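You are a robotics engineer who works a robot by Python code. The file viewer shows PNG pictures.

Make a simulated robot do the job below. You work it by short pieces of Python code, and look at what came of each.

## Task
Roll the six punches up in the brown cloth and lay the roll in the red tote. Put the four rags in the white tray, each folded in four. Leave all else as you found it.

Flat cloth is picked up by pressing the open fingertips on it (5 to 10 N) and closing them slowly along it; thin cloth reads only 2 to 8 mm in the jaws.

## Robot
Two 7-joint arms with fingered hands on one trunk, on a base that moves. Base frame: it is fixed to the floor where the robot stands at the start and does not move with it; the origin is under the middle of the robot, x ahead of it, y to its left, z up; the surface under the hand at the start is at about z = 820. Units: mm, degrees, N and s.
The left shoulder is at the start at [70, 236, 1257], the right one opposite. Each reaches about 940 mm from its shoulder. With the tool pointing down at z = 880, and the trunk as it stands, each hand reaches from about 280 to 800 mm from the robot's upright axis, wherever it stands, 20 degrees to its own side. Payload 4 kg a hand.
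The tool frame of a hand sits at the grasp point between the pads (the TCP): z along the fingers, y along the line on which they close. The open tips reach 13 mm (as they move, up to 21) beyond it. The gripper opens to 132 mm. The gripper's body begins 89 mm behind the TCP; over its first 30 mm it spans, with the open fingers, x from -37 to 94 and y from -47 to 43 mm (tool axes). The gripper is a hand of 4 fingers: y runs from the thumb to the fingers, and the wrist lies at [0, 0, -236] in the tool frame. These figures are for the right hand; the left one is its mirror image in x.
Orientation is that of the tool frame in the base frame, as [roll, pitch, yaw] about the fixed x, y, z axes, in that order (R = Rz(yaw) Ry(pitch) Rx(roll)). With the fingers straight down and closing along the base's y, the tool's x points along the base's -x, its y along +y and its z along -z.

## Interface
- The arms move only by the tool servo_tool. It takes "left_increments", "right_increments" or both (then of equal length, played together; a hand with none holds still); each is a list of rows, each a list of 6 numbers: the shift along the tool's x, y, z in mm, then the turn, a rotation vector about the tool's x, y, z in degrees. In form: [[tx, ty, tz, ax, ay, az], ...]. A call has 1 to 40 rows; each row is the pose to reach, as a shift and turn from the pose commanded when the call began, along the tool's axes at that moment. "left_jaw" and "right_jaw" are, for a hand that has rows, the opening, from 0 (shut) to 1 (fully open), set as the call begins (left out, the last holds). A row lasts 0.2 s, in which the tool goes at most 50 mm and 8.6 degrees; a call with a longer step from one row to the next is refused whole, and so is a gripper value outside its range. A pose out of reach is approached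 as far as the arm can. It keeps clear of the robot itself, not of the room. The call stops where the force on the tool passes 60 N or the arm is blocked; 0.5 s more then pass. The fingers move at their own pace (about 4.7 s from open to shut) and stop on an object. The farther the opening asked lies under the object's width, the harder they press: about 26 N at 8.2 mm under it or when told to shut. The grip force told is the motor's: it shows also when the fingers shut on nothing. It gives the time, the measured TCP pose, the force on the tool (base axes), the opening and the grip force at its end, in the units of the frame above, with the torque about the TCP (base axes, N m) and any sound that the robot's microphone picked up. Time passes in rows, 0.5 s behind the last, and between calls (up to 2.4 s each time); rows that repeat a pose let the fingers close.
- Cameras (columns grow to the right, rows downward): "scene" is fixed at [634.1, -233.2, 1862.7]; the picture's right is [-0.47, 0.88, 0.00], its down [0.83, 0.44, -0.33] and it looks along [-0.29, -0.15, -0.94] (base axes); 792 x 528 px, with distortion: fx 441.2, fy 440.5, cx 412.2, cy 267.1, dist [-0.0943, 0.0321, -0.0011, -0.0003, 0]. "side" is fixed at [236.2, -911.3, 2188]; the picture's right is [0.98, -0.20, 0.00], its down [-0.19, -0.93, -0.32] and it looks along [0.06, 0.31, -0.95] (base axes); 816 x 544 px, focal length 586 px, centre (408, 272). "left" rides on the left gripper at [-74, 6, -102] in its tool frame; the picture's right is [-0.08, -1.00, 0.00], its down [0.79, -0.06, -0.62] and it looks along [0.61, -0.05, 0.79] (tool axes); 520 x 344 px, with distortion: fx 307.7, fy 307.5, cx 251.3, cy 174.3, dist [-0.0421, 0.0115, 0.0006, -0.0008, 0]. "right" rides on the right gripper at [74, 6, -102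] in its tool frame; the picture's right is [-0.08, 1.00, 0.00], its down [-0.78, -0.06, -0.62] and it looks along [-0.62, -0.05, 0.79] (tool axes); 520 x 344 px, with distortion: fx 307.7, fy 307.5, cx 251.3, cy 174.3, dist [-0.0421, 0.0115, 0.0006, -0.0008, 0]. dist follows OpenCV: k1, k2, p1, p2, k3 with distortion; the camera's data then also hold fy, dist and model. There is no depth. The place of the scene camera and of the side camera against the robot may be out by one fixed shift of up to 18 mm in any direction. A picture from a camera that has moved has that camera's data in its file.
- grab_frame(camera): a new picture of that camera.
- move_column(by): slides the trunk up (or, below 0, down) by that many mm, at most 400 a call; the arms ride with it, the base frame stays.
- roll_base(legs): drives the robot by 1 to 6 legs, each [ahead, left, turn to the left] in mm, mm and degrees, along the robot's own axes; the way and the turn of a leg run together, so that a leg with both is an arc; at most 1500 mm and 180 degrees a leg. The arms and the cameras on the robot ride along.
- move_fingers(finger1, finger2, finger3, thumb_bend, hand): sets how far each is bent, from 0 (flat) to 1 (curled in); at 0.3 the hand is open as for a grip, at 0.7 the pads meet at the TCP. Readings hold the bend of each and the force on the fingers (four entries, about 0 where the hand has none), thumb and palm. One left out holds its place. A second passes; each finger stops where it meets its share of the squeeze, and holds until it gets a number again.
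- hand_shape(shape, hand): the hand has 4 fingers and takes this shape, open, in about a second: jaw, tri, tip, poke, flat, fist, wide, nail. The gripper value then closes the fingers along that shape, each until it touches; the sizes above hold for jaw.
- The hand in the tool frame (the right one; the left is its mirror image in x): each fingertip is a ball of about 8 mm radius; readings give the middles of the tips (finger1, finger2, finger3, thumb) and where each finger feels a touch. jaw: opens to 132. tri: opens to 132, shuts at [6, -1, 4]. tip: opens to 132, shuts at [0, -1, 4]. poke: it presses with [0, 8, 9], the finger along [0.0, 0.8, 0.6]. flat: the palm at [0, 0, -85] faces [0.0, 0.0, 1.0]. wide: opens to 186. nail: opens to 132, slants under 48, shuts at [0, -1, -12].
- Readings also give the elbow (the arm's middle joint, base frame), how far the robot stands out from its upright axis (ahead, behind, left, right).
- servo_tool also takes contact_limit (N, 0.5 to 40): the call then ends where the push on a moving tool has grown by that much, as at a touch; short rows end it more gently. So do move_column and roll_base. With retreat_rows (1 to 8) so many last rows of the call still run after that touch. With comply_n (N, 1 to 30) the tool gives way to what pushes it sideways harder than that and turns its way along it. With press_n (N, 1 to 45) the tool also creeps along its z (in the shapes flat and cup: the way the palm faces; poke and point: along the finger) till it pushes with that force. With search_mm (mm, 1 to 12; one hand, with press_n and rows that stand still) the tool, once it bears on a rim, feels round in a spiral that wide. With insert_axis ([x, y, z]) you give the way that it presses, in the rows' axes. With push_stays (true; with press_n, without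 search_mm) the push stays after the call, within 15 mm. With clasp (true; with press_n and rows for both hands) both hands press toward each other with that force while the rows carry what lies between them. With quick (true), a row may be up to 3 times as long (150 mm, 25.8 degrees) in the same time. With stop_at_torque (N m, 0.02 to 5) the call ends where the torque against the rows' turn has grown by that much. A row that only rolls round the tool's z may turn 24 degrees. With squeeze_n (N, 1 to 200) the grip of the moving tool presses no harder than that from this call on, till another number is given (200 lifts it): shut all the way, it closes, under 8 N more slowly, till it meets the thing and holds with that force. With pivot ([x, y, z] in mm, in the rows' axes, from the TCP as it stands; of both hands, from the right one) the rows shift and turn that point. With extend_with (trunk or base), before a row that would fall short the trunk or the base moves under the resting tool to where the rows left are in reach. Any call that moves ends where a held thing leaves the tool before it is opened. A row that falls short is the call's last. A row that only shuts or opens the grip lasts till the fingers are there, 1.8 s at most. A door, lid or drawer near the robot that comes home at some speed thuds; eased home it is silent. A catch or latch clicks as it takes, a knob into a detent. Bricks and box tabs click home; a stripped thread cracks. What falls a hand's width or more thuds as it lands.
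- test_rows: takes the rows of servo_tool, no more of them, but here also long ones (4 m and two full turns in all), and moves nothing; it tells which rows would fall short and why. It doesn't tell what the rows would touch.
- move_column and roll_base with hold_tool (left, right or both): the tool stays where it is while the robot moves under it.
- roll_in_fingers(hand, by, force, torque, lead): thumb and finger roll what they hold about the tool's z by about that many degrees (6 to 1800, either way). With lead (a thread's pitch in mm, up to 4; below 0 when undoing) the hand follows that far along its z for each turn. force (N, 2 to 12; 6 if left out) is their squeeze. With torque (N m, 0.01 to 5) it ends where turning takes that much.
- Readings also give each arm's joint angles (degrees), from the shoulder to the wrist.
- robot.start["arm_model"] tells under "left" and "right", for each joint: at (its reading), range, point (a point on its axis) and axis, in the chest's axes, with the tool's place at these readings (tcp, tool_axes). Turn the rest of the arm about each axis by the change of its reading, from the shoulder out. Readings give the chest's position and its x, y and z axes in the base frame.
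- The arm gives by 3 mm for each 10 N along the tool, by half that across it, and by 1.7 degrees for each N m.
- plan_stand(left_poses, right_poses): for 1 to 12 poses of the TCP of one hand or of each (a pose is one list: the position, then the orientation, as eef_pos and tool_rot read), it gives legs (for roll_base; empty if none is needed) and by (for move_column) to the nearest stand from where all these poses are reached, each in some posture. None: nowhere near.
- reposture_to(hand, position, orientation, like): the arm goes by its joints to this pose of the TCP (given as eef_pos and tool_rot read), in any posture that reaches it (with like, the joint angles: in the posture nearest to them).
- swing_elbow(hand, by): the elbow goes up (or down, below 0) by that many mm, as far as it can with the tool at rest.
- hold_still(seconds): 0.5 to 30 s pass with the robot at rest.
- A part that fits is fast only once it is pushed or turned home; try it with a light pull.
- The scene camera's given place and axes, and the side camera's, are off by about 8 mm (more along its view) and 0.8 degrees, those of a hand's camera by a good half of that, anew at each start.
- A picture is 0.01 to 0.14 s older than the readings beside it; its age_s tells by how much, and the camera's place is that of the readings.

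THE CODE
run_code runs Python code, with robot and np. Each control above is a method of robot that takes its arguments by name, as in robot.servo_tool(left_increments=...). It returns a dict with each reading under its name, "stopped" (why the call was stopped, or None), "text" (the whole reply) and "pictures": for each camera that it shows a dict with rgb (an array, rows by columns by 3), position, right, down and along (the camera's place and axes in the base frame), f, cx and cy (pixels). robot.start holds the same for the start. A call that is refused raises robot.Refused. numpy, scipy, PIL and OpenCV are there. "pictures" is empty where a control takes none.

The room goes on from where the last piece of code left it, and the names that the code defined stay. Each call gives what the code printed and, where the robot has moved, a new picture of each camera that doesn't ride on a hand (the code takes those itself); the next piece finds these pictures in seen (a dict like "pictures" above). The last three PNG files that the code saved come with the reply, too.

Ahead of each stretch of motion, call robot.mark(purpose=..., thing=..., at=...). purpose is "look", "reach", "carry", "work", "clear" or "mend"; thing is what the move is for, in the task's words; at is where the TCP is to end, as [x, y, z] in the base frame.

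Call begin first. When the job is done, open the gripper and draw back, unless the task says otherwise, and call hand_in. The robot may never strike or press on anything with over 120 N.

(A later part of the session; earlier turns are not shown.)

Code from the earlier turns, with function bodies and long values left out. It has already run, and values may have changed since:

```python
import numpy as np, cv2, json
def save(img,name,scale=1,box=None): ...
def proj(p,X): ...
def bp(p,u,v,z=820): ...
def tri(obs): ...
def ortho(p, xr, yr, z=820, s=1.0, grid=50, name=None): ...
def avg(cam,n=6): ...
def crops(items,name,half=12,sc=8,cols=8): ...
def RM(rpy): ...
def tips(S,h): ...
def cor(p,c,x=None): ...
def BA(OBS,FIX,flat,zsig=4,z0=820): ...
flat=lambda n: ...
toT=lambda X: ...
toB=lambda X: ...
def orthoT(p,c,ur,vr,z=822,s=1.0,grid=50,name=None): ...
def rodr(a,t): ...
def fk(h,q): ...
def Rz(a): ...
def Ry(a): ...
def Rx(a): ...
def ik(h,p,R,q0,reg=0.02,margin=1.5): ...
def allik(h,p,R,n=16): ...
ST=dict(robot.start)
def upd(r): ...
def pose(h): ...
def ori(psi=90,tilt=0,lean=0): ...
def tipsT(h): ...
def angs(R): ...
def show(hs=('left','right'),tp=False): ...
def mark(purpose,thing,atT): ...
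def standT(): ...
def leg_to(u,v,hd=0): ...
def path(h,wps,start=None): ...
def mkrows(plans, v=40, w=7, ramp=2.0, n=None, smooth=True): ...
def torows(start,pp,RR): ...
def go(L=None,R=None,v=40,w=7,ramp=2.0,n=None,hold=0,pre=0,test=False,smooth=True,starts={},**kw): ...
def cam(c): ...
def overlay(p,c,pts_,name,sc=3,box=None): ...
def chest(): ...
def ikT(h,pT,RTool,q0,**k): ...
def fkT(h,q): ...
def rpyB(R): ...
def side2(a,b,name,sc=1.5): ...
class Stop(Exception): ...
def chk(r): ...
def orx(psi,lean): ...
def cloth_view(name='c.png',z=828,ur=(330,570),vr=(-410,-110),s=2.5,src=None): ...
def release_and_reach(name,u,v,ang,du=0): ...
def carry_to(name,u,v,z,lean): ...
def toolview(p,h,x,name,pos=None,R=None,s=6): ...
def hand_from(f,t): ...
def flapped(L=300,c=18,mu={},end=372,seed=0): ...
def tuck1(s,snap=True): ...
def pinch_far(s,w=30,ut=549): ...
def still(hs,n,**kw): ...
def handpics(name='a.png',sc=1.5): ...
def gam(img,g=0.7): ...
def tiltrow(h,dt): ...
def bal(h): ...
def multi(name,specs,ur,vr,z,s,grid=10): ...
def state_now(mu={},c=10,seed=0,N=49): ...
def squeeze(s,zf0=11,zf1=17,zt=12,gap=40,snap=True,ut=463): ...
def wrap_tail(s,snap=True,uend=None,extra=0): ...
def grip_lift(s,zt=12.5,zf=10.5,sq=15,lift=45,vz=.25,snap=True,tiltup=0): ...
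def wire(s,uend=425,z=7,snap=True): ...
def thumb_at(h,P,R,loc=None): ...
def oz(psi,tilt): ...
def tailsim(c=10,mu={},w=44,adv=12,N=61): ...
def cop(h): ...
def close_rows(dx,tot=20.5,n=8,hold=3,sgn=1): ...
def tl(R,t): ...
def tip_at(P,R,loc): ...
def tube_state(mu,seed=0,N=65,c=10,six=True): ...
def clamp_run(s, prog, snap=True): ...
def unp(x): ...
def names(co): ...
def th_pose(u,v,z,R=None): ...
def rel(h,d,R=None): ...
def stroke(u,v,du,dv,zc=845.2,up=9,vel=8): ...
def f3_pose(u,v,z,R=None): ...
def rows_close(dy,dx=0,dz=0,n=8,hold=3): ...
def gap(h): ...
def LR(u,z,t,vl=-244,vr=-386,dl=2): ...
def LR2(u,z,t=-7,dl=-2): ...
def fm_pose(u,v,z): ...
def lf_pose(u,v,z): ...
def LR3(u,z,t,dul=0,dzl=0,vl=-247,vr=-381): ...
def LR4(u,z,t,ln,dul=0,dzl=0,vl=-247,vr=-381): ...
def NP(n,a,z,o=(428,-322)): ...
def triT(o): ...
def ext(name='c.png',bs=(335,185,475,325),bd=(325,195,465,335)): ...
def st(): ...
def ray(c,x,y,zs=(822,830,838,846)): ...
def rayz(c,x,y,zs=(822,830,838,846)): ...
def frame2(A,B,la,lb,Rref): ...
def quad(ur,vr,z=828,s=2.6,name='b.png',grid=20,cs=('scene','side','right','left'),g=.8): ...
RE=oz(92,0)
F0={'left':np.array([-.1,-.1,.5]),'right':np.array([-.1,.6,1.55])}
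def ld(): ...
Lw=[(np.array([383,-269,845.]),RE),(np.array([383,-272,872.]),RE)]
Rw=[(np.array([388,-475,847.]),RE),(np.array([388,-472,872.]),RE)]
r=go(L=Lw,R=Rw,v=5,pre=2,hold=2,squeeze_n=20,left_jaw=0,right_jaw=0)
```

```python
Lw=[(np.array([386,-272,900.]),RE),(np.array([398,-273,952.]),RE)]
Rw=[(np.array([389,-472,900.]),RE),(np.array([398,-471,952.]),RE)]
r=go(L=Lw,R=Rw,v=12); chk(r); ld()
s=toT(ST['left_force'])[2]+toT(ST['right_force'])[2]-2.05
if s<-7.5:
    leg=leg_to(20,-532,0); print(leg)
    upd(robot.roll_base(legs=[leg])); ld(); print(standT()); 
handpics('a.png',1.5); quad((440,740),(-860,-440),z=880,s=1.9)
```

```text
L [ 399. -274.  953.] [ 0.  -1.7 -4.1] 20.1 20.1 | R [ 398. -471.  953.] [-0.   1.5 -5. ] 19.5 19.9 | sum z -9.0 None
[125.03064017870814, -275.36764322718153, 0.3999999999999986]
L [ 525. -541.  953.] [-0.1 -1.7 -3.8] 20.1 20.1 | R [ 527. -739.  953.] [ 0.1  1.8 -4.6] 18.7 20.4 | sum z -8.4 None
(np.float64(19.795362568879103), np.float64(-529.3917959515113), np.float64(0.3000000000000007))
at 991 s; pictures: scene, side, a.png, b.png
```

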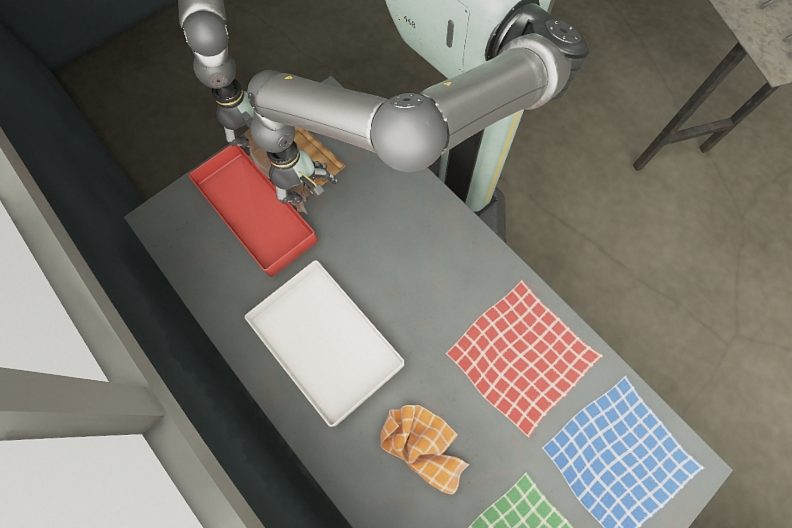

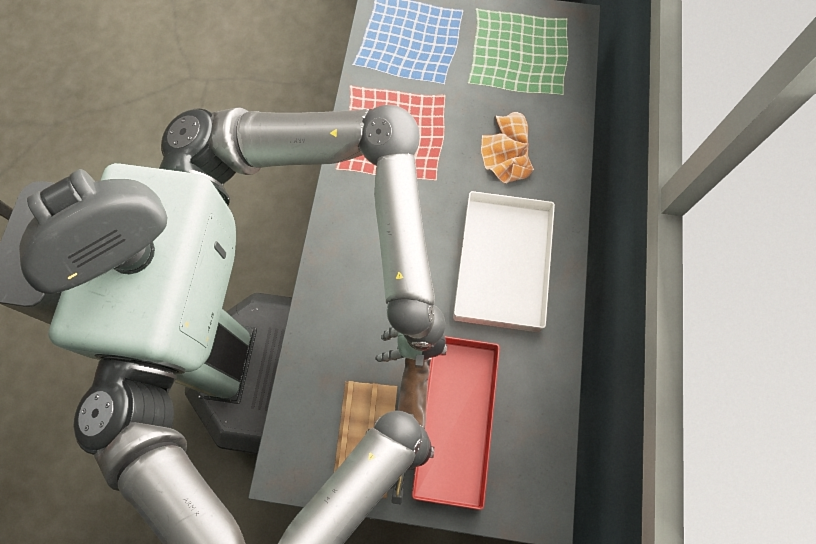

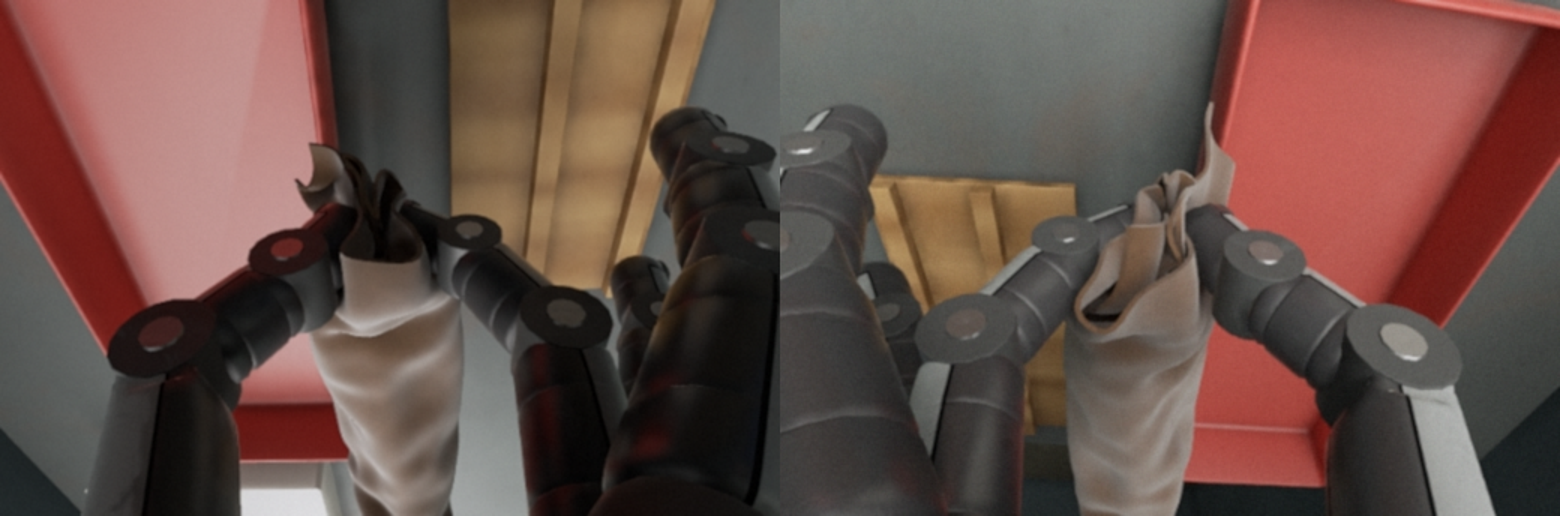

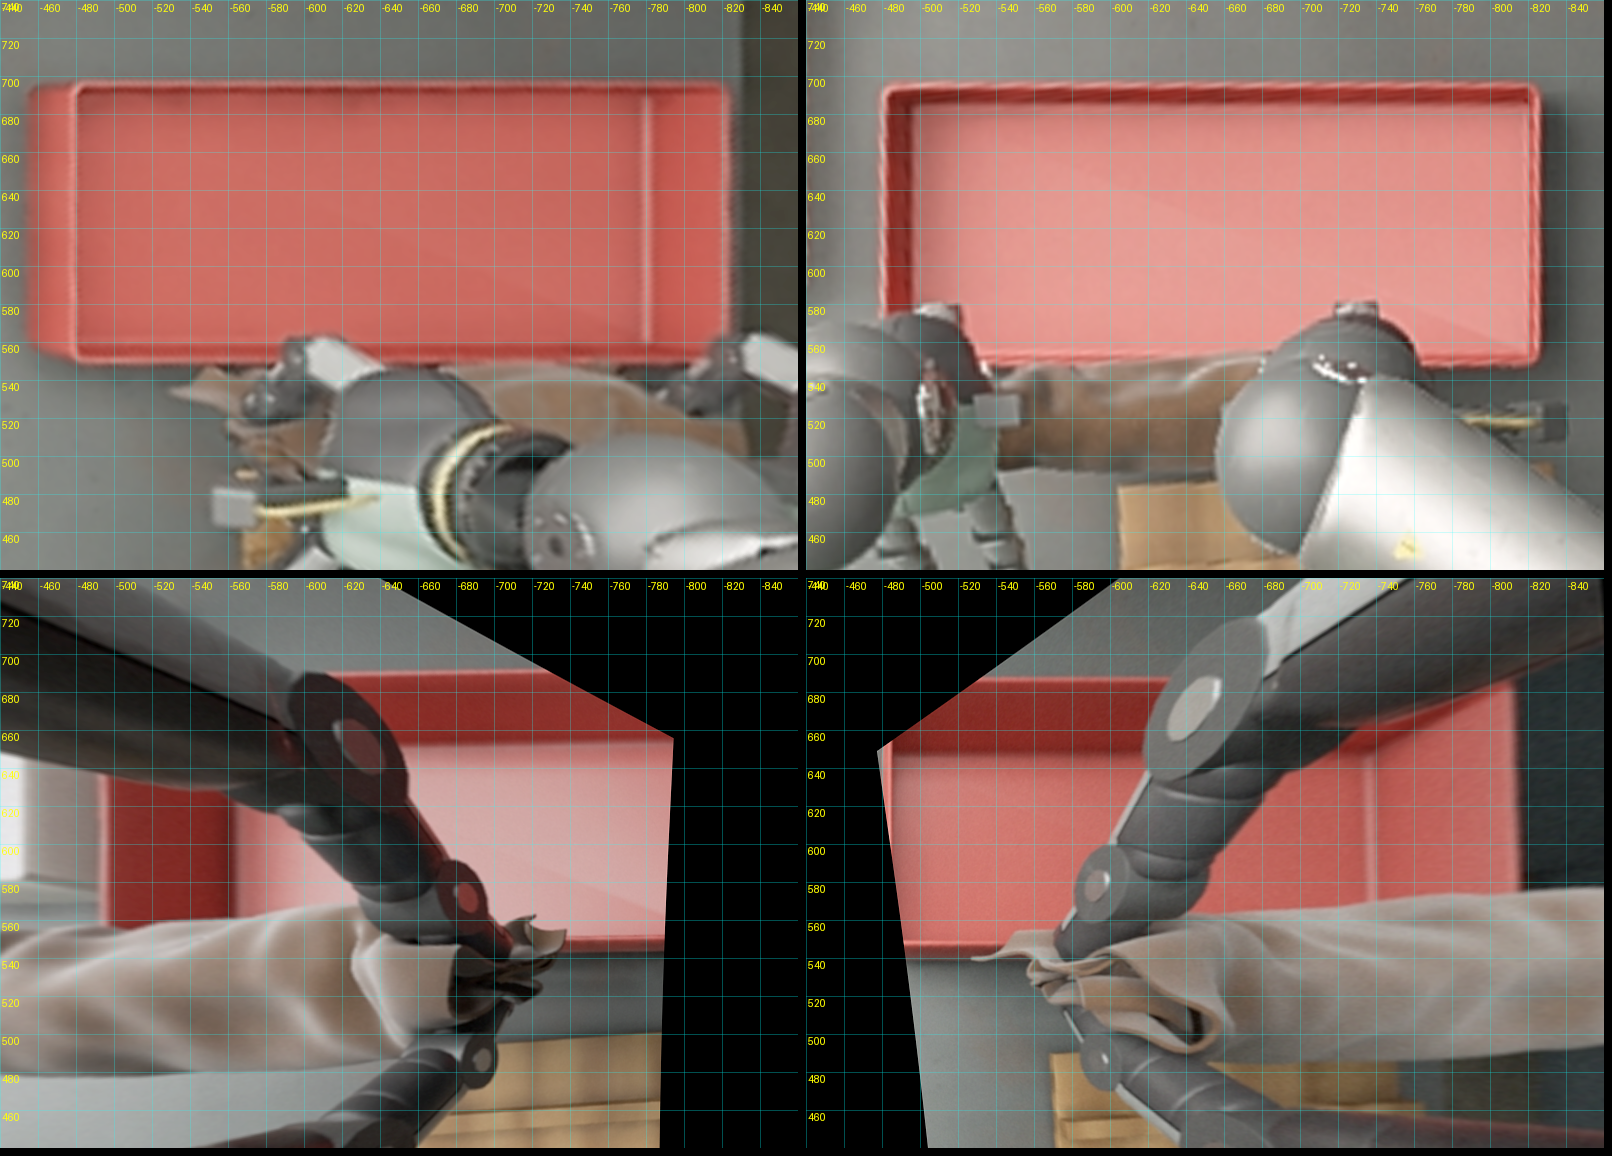

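```python
RE=oz(90,0)
def both(u,z,dl=0): return (np.array([u,-548.-dl,z]),RE),(np.array([u,-746.+dl,z]),RE)
W=[both(560,948),both(600,943),both(624,918),both(643,897),both(646,884)]
Lw=[w[0] for w in W]; Rw=[w[1] for w in W]
r=go(L=Lw,R=Rw,v=12,test=True)
if 'every row' in r['text']:
    mark('carry','the roll into the red tote',[646,-746,868])
    r=go(L=Lw,R=Rw,v=12,hold=1); chk(r); ld(); show(tp=True); handpics('a.png',1.5); quad((500,740),(-860,-440),z=875,s=1.9)
```

```text
15 rows: every row is in reach
left fingertips at the last pose, as now bent (base frame): [[356.0, -686.0, 880.0], [414.0, -731.0, 878.0], [335.0, -727.0, 882.0], [431.0, -738.0, 881.0]]
right fingertips at the last pose, as now bent (base frame): [[274.0, -915.0, 881.0], [348.0, -918.0, 879.0], [289.0, -872.0, 881.0], [365.0, -924.0, 881.0]]
L [ 645. -548.  884.] [-0.2 -2.6 -3.6] 20.1 20.2 | R [ 646. -746.  884.] [-0.   2.1 -4.6] 18.3 19.9 | sum z -8.2 None
left T [ 645.5 -548.3  884. ] psi,tilt,lean [90.1  0.   0.1] F [-0.3 -2.7 -3.1] w 1.0 g 20.2 ff [0.0, 0.0, 0.0, 0.0, 0.1, 0.0] q [  98.   -7. -125.   56.  -63.   26.  -23.]
   tips [[-22.9, 77.5, 4.1], [0.8, 9.7, 6.3], [22.4, 84.1, 2.1], [-0.7, -10.1, 3.2]] bend [0.27, 0.69, 0.19, 0.69] T [[567.9, -525.5, 879.9], [635.8, -549.1, 877.7], [561.4, -570.8, 881.9], [655.6, -547.5, 880.8]]
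right T [ 646.2 -745.6  884.2] psi,tilt,lean [90.1 -0.1  0.2] F [-0.1  2.7 -3. ] w 0.0 g 19.9 ff [0.1, 0.0, 0.0, 0.0, 0.0, 0.0] q [ 101.   26. -122.   77.  -65.   15.  -38.]
   tips [[22.7, 77.6, 4.0], [0.0, 7.3, 5.8], [-23.4, 77.9, 3.5], [-0.2, -10.8, 3.3]] bend [0.27, 0.7, 0.27, 0.69] T [[568.6, -768.4, 880.0], [638.9, -745.6, 878.4], [568.2, -722.3, 880.6], [657.0, -745.4, 880.9]]
t 994.1 stopped None []
at 996 s; pictures: scene, side, a.png, b.png
```

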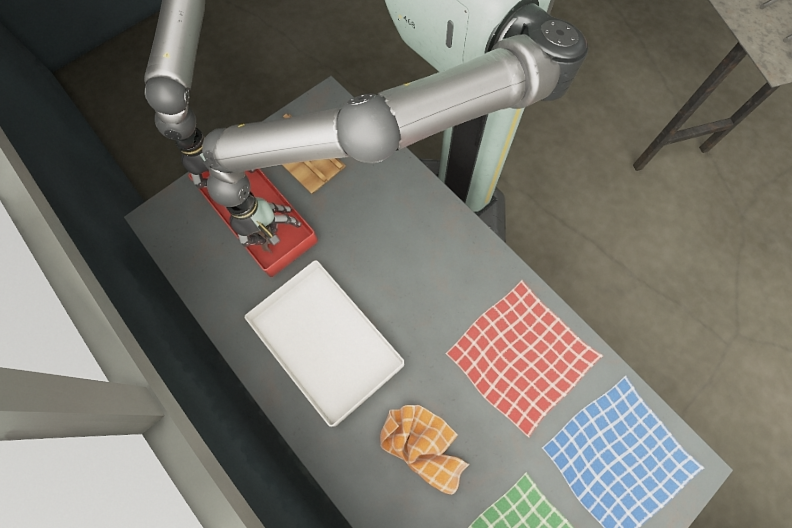

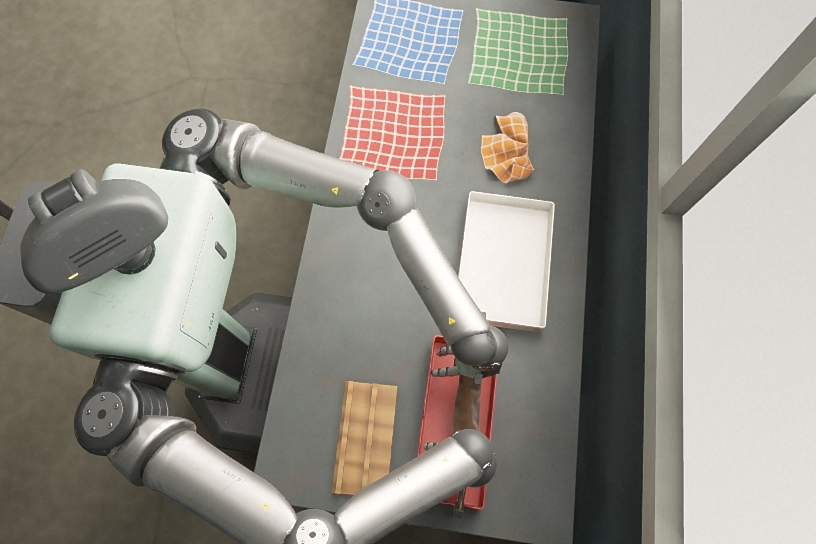

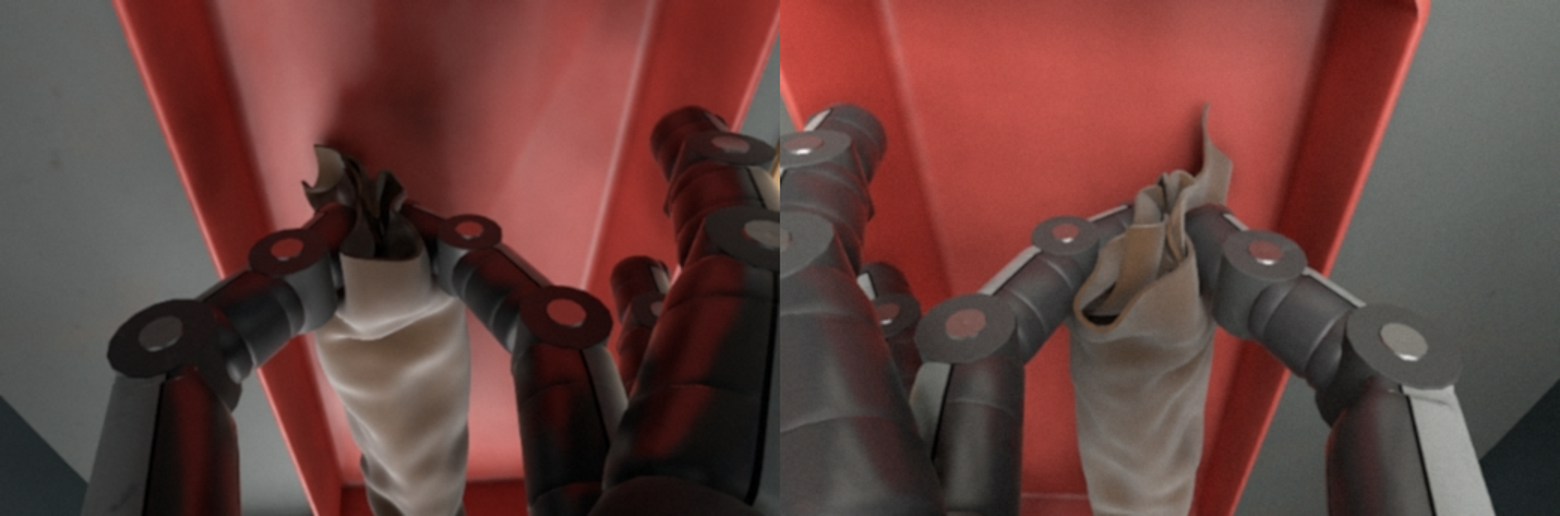

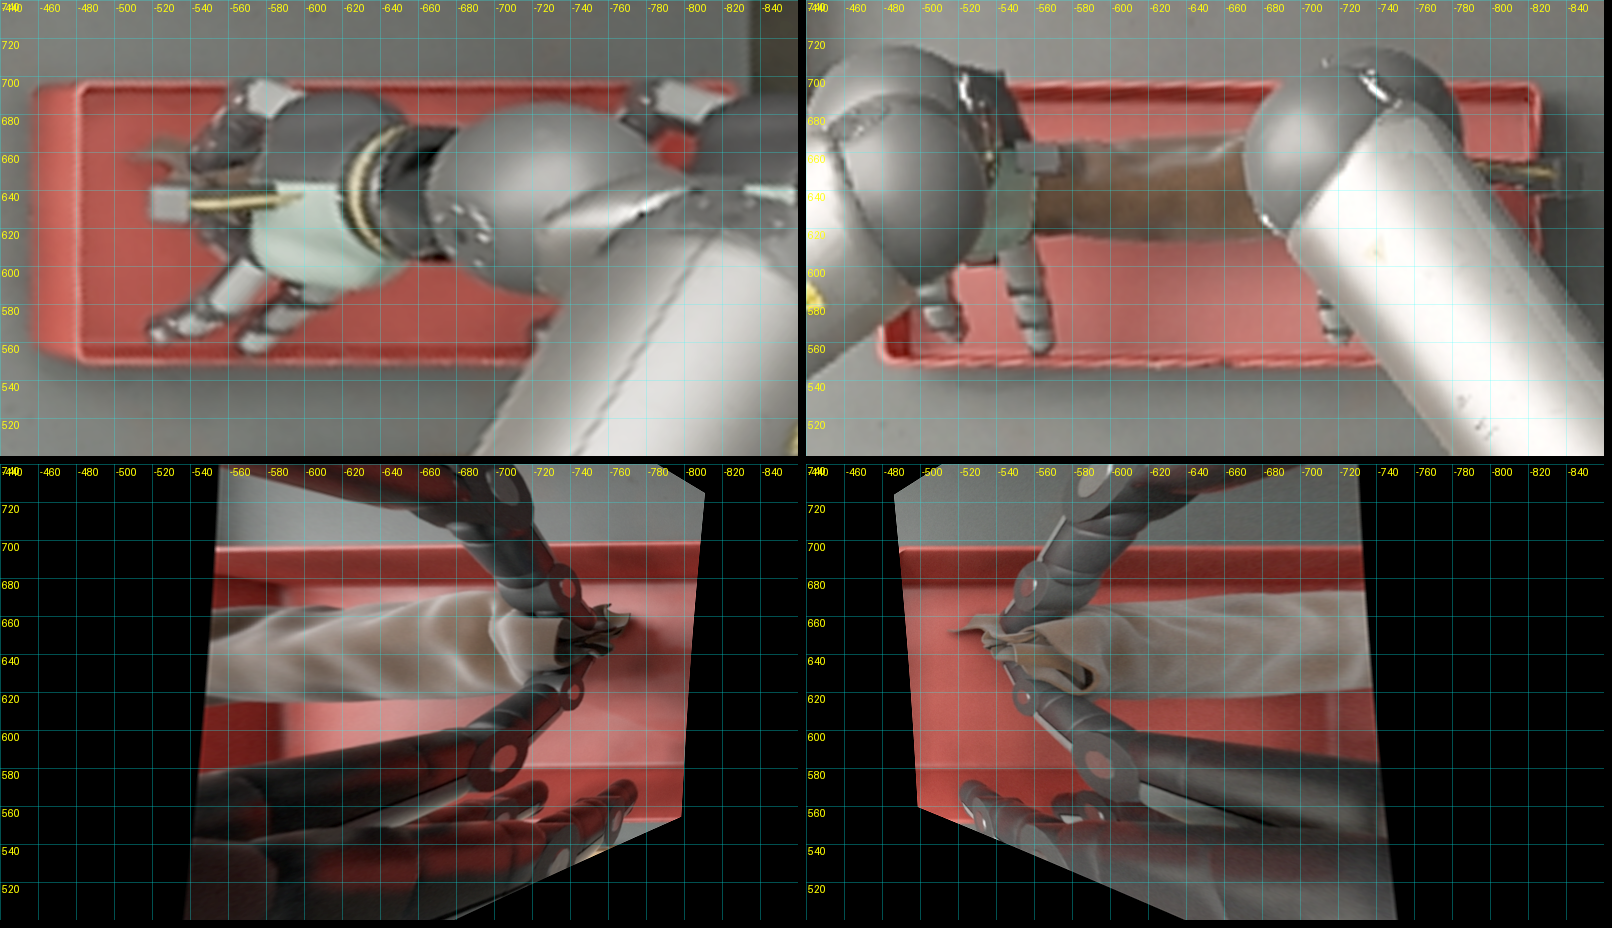

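```python
W=[both(650,876),both(651,864)]
r=go(L=[w[0] for w in W],R=[w[1] for w in W],v=5,hold=2); chk(r); ld(); show(); handpics('a.png',1.5)
```

```text
L [ 652. -548.  865.] [-0.1 -2.1 -3.5] 20.1 20.4 | R [ 651. -746.  865.] [-0.8  1.7 -2.8] 18.3 19.8 | sum z -6.4 None
left T [ 651.6 -547.9  864.6] psi,tilt,lean [90.1 -0.1  0.1] F [-0.2 -2.2 -3. ] w 1.0 g 20.4 ff [0.1, 0.0, 0.0, 0.0, 0.0, 0.1] q [  96.   -9. -127.   52.  -62.   27.  -24.]
right T [ 651.1 -745.8  864.9] psi,tilt,lean [90.1 -0.1 -0.4] F [-0.9  2.3 -1.3] w 0.0 g 19.8 ff [0.1, 0.0, 0.0, 0.0, 0.0, 0.0] q [  98.   25. -123.   74.  -64.   15.  -39.]
t 997.4 stopped None []
at 998 s; pictures: scene, side, a.png
```

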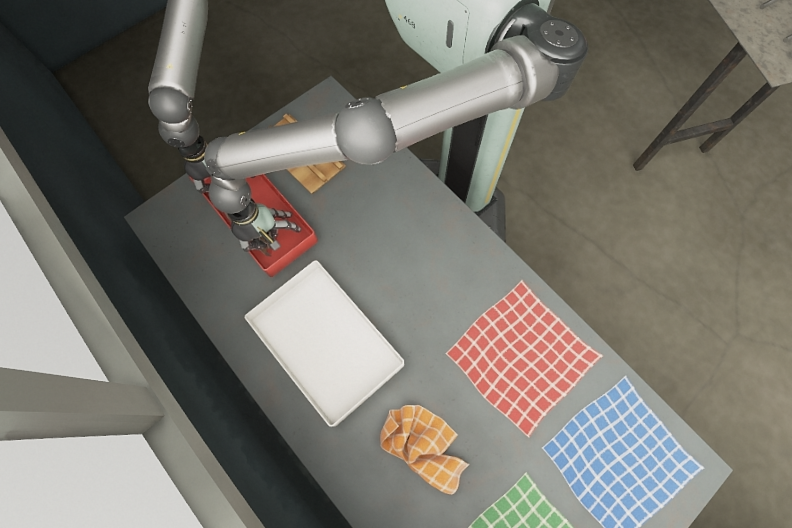

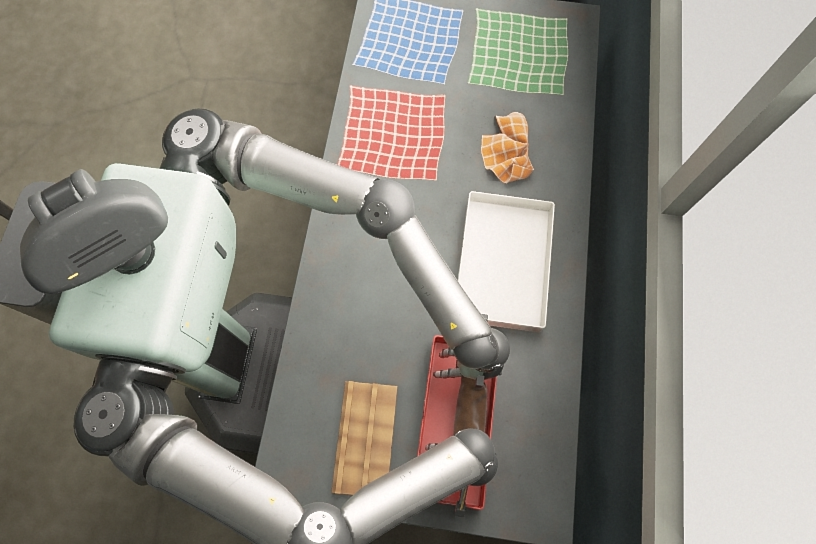

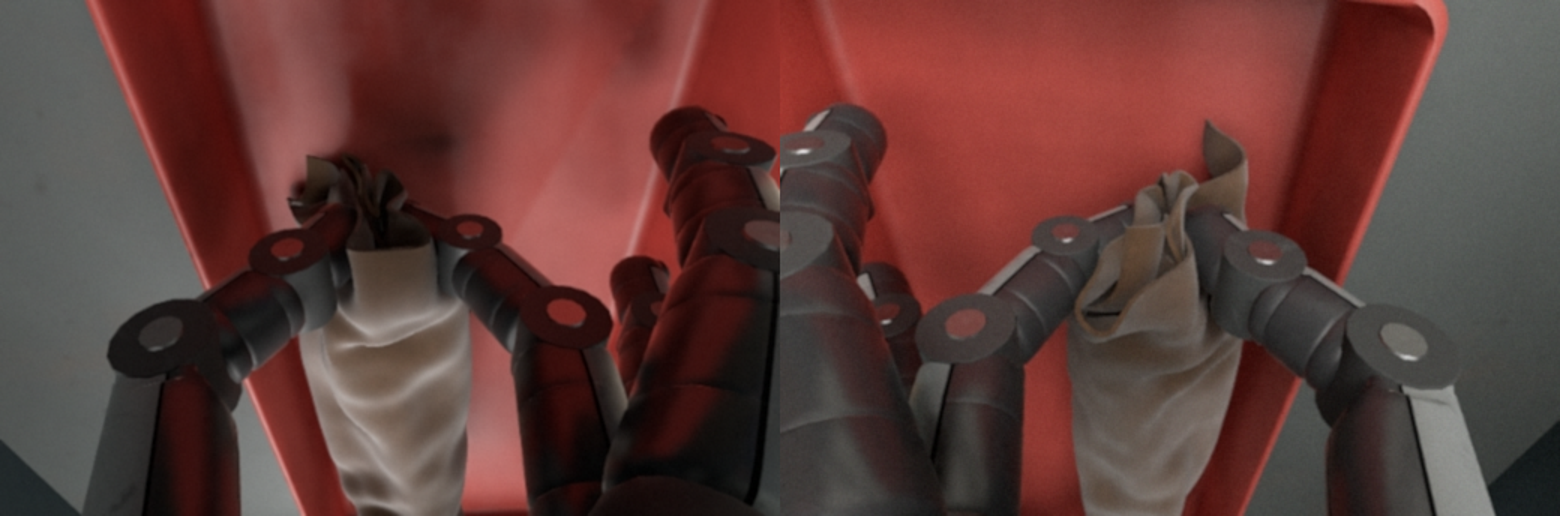

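```python
RE5=oz(90,-5)
Lw=[(np.array([650,-550,851.]),RE5)]; Rw=[(np.array([648,-745,854.]),RE5)]
r=go(L=Lw,R=Rw,v=3,hold=2); chk(r); ld(); show(tp=True); handpics('a.png',1.5)
```

```text
L [ 650. -550.  852.] [ 0.1 -0.2 -0.7] 20.1 20.0 | R [ 647. -746.  855.] [-0.2  0.2 -0.8] 18.3 20.2 | sum z -1.6 None
left T [ 649.8 -550.   852. ] psi,tilt,lean [89.9 -4.9 -0.3] F [ 0.  -0.3 -0.2] w 1.0 g 20.0 ff [0.0, 0.1, 0.0, 0.0, 0.0, 0.1] q [  96.   -6. -124.   60.  -59.   17.  -20.]
   tips [[-22.9, 77.5, 4.1], [0.8, 9.7, 6.3], [22.4, 84.1, 2.1], [-0.7, -10.1, 3.2]] bend [0.27, 0.69, 0.19, 0.69] T [[573.0, -527.0, 841.2], [640.7, -550.8, 844.9], [566.2, -572.3, 842.8], [660.2, -549.3, 849.7]]
right T [ 647.3 -745.5  854.7] psi,tilt,lean [89.8 -4.7  0.1] F [-0.3  0.8  0.7] w 0.0 g 20.2 ff [0.0, 0.0, 0.0, 0.1, 0.0, 0.0] q [  99.   28. -124.   81.  -59.    8.  -36.]
   tips [[22.7, 77.6, 4.0], [0.0, 7.3, 5.8], [-23.4, 77.9, 3.5], [-0.2, -10.8, 3.3]] bend [0.27, 0.7, 0.27, 0.69] T [[570.2, -767.9, 844.3], [640.5, -745.5, 848.3], [570.0, -721.8, 844.9], [658.3, -745.3, 852.3]]
t 1003.2 stopped None []
at 1004 s; pictures: scene, side, a.png
```

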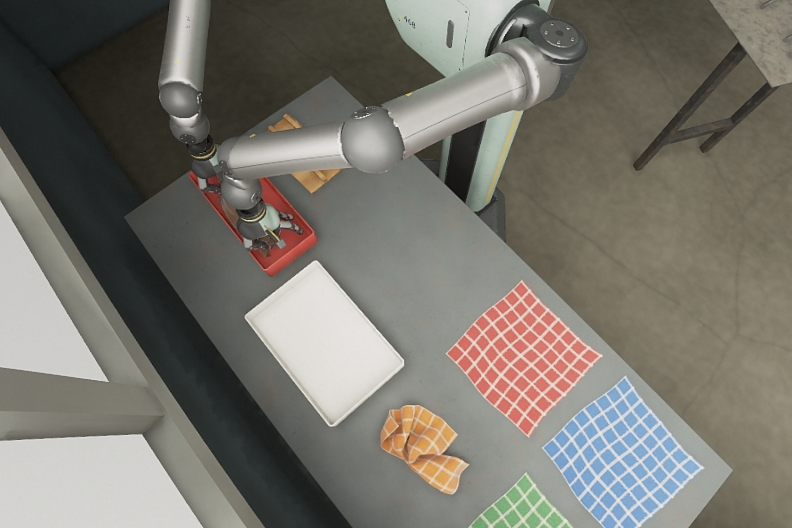

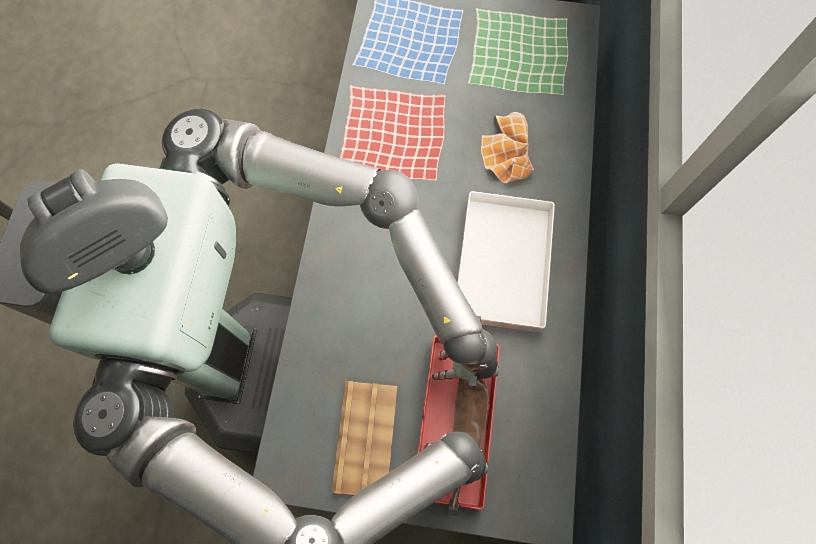

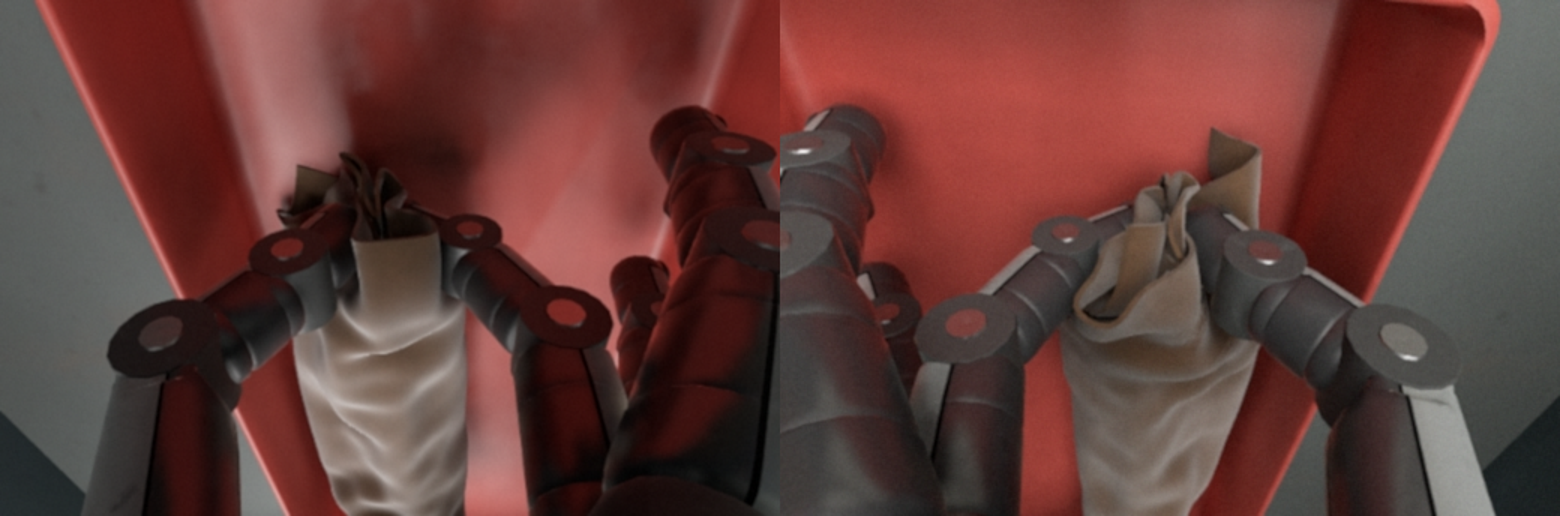

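```python
mark('clear','the roll: let go in the red tote',[630,-778,960])
upd(robot.move_fingers(hand='left',finger2=0.5,thumb_bend=0.66)); ld()
upd(robot.move_fingers(hand='right',finger2=0.5,thumb_bend=0.66)); ld(); show(tp=True); handpics('a.png',1.5)
```

```text
L [ 650. -550.  852.] [-0.1  0.   0.1] 45.8 0.1 | R [ 647. -746.  855.] [-0.4  0.3 -0.8] 18.3 20.6 | sum z -0.6 None
L [ 650. -550.  852.] [0.1 0.1 0.1] 56.9 0.0 | R [ 648. -745.  854.] [-0.5  0.2 -0.2] 44.5 0.2 | sum z -0.2 None
left T [ 649.7 -549.9  852.1] psi,tilt,lean [89.9 -4.9 -0.2] F [0.  0.  0.6] w 81.6 g 0.0 ff [0.0, 0.0, 0.0, 0.0, 0.1, 0.0] q [  96.   -6. -124.   60.  -59.   17.  -20.]
   tips [[-22.9, 77.5, 4.1], [-0.1, 41.0, 5.3], [22.4, 84.1, 2.1], [0.2, -15.8, 2.5]] bend [0.27, 0.5, 0.19, 0.66] T [[572.9, -526.9, 841.3], [609.3, -549.8, 843.3], [566.0, -572.2, 842.9], [665.6, -550.2, 851.0]]
right T [ 647.6 -745.2  854.1] psi,tilt,lean [89.8 -4.7  0.1] F [-0.6  0.8  1.3] w 81.6 g 0.2 ff [0.0, 0.1, 0.1, 0.0, 0.1, 0.0] q [  99.   28. -124.   80.  -59.    8.  -36.]
   tips [[22.7, 77.6, 4.0], [-0.4, 28.2, 5.8], [-23.4, 77.9, 3.5], [-0.3, -16.3, 4.4]] bend [0.27, 0.58, 0.27, 0.66] T [[570.5, -767.6, 843.7], [620.0, -744.7, 846.0], [570.3, -721.5, 844.3], [664.2, -744.9, 851.1]]
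t 1007.5 stopped None []
at 1008 s; pictures: scene, side, a.png
```

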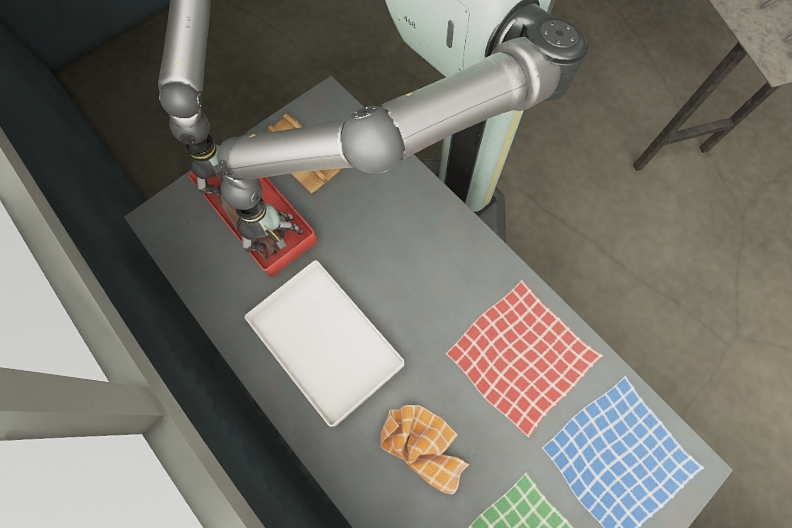

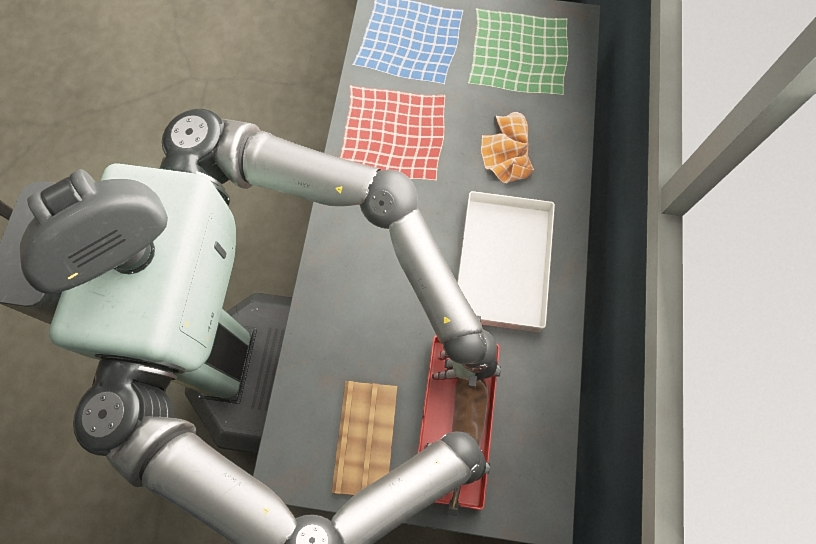

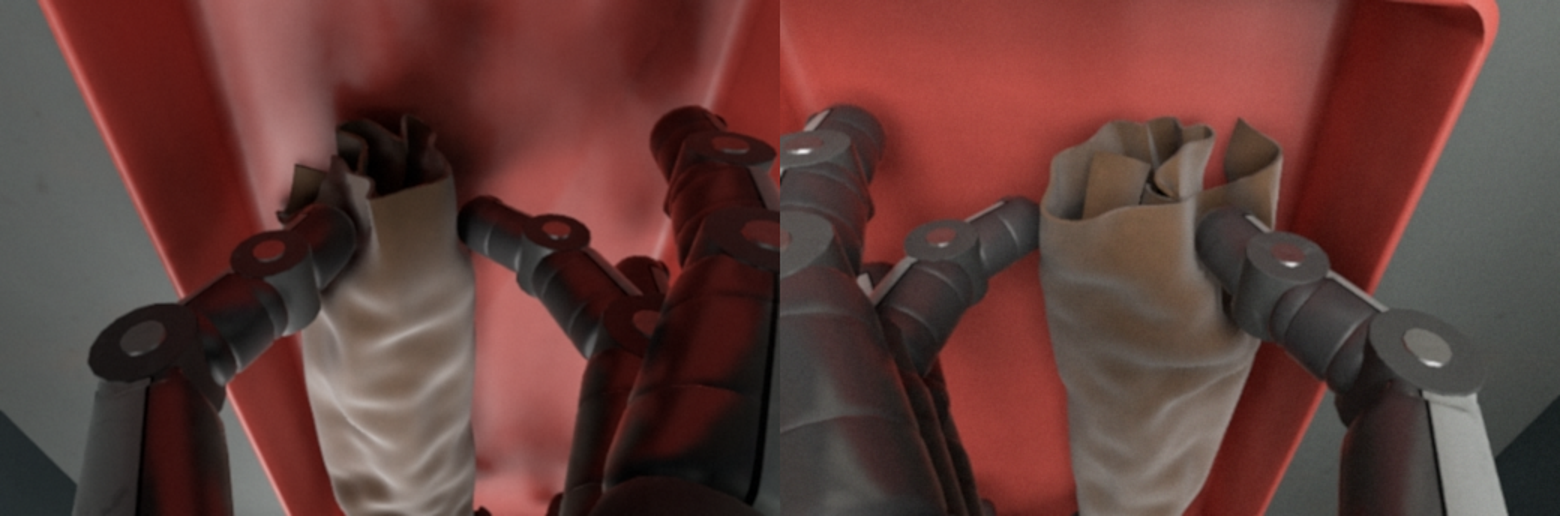

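```python
Lw=[(np.array([652,-537,863.]),RE5),(np.array([656,-524,886.]),RE5),(np.array([645,-515,935.]),RE5),(np.array([560,-500,990.]),RE)]
Rw=[(np.array([650,-758,865.]),RE5),(np.array([655,-770,888.]),RE5),(np.array([645,-776,935.]),RE5),(np.array([560,-770,990.]),RE)]
r=go(L=Lw,R=Rw,v=18); chk(r); ld(); handpics('a.png',1.5); quad((500,740),(-860,-440),z=840,s=1.9)
```

```text
left T [ 655.1 -524.4  886.6] psi,tilt,lean [89.9 -4.9 -0.3] F [-0.4  0.1  0.7] w 81.6 g 0.1 ff [0.0, 0.0, 0.0, 0.0, 0.0, 0.0] q [ 100.   -1. -123.   65.  -61.   18.  -21.]
right T [ 654.2 -770.   889.9] psi,tilt,lean [89.8 -5.4  0.2] F [-0.1  0.8  1.6] w 81.6 g 0.1 ff [0.0, 0.1, 0.1, 0.0, 0.0, 0.1] q [ 103.   31. -123.   82.  -61.   10.  -38.]
t 1008.8 stopped stopped in row 4 (left hand): the held thing left the tool; the commanded pose is now the measured one []
Traceback (most recent call last):
  File "code305", line 3, in <module>
    r=go(L=Lw,R=Rw,v=18); chk(r); ld(); handpics('a.png',1.5); quad((500,740),(-860,-440),z=840,s=1.9)
                          ~~~^^^
  File "code17", line 5, in chk
    show(); raise Stop(r['stopped'])
            ^^^^^^^^^^^^^^^^^^^^^^^^
Stop: stopped in row 4 (left hand): the held thing left the tool; the commanded pose is now the measured one
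at 1009 s; pictures: scene, side
```

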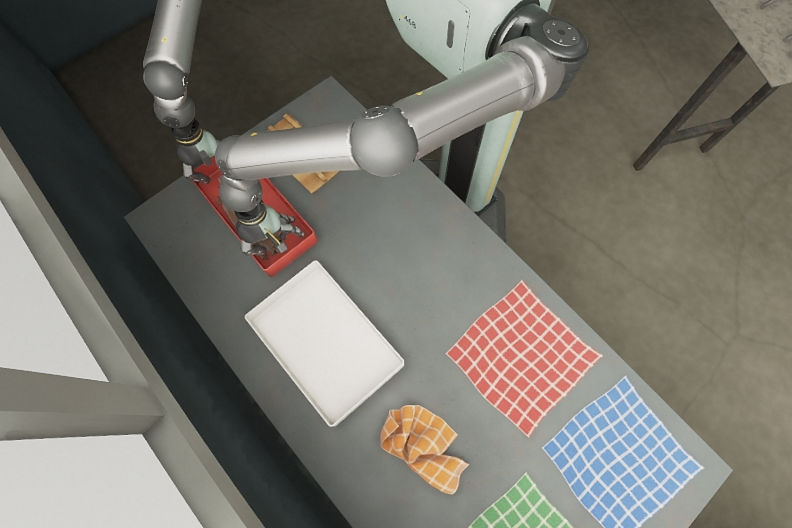

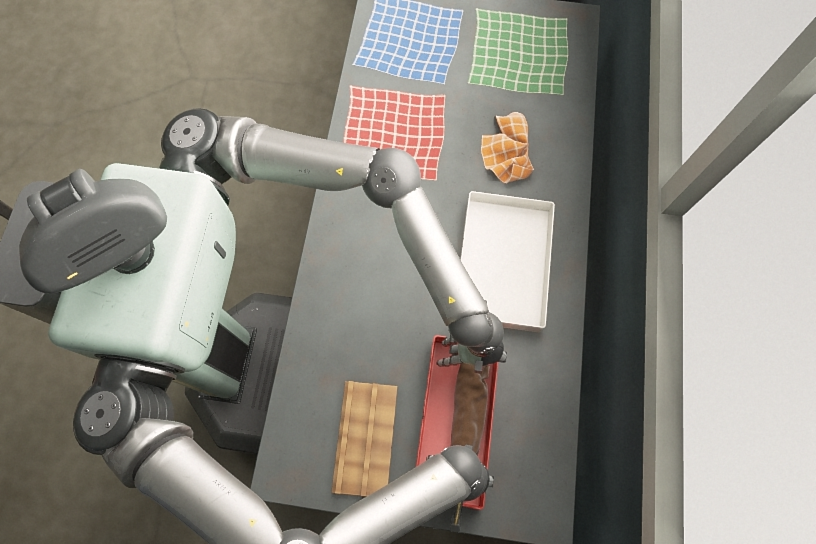

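```python
handpics('a.png',1.5)
Lw=[(np.array([645,-515,935.]),RE5),(np.array([560,-490,990.]),RE)]
Rw=[(np.array([645,-776,935.]),RE5),(np.array([560,-770,990.]),RE)]
r=go(L=Lw,R=Rw,v=25); chk(r); ld(); quad((500,740),(-860,-440),z=840,s=1.9)
```

```text
L [ 560. -490.  990.] [-0.2 -0.1 -0.2] 56.9 0.0 | R [ 560. -771.  990.] [-0.  -0.  -0.2] 57.9 0.1 | sum z -0.4 None
at 1011 s; pictures: scene, side, a.png, b.png
```

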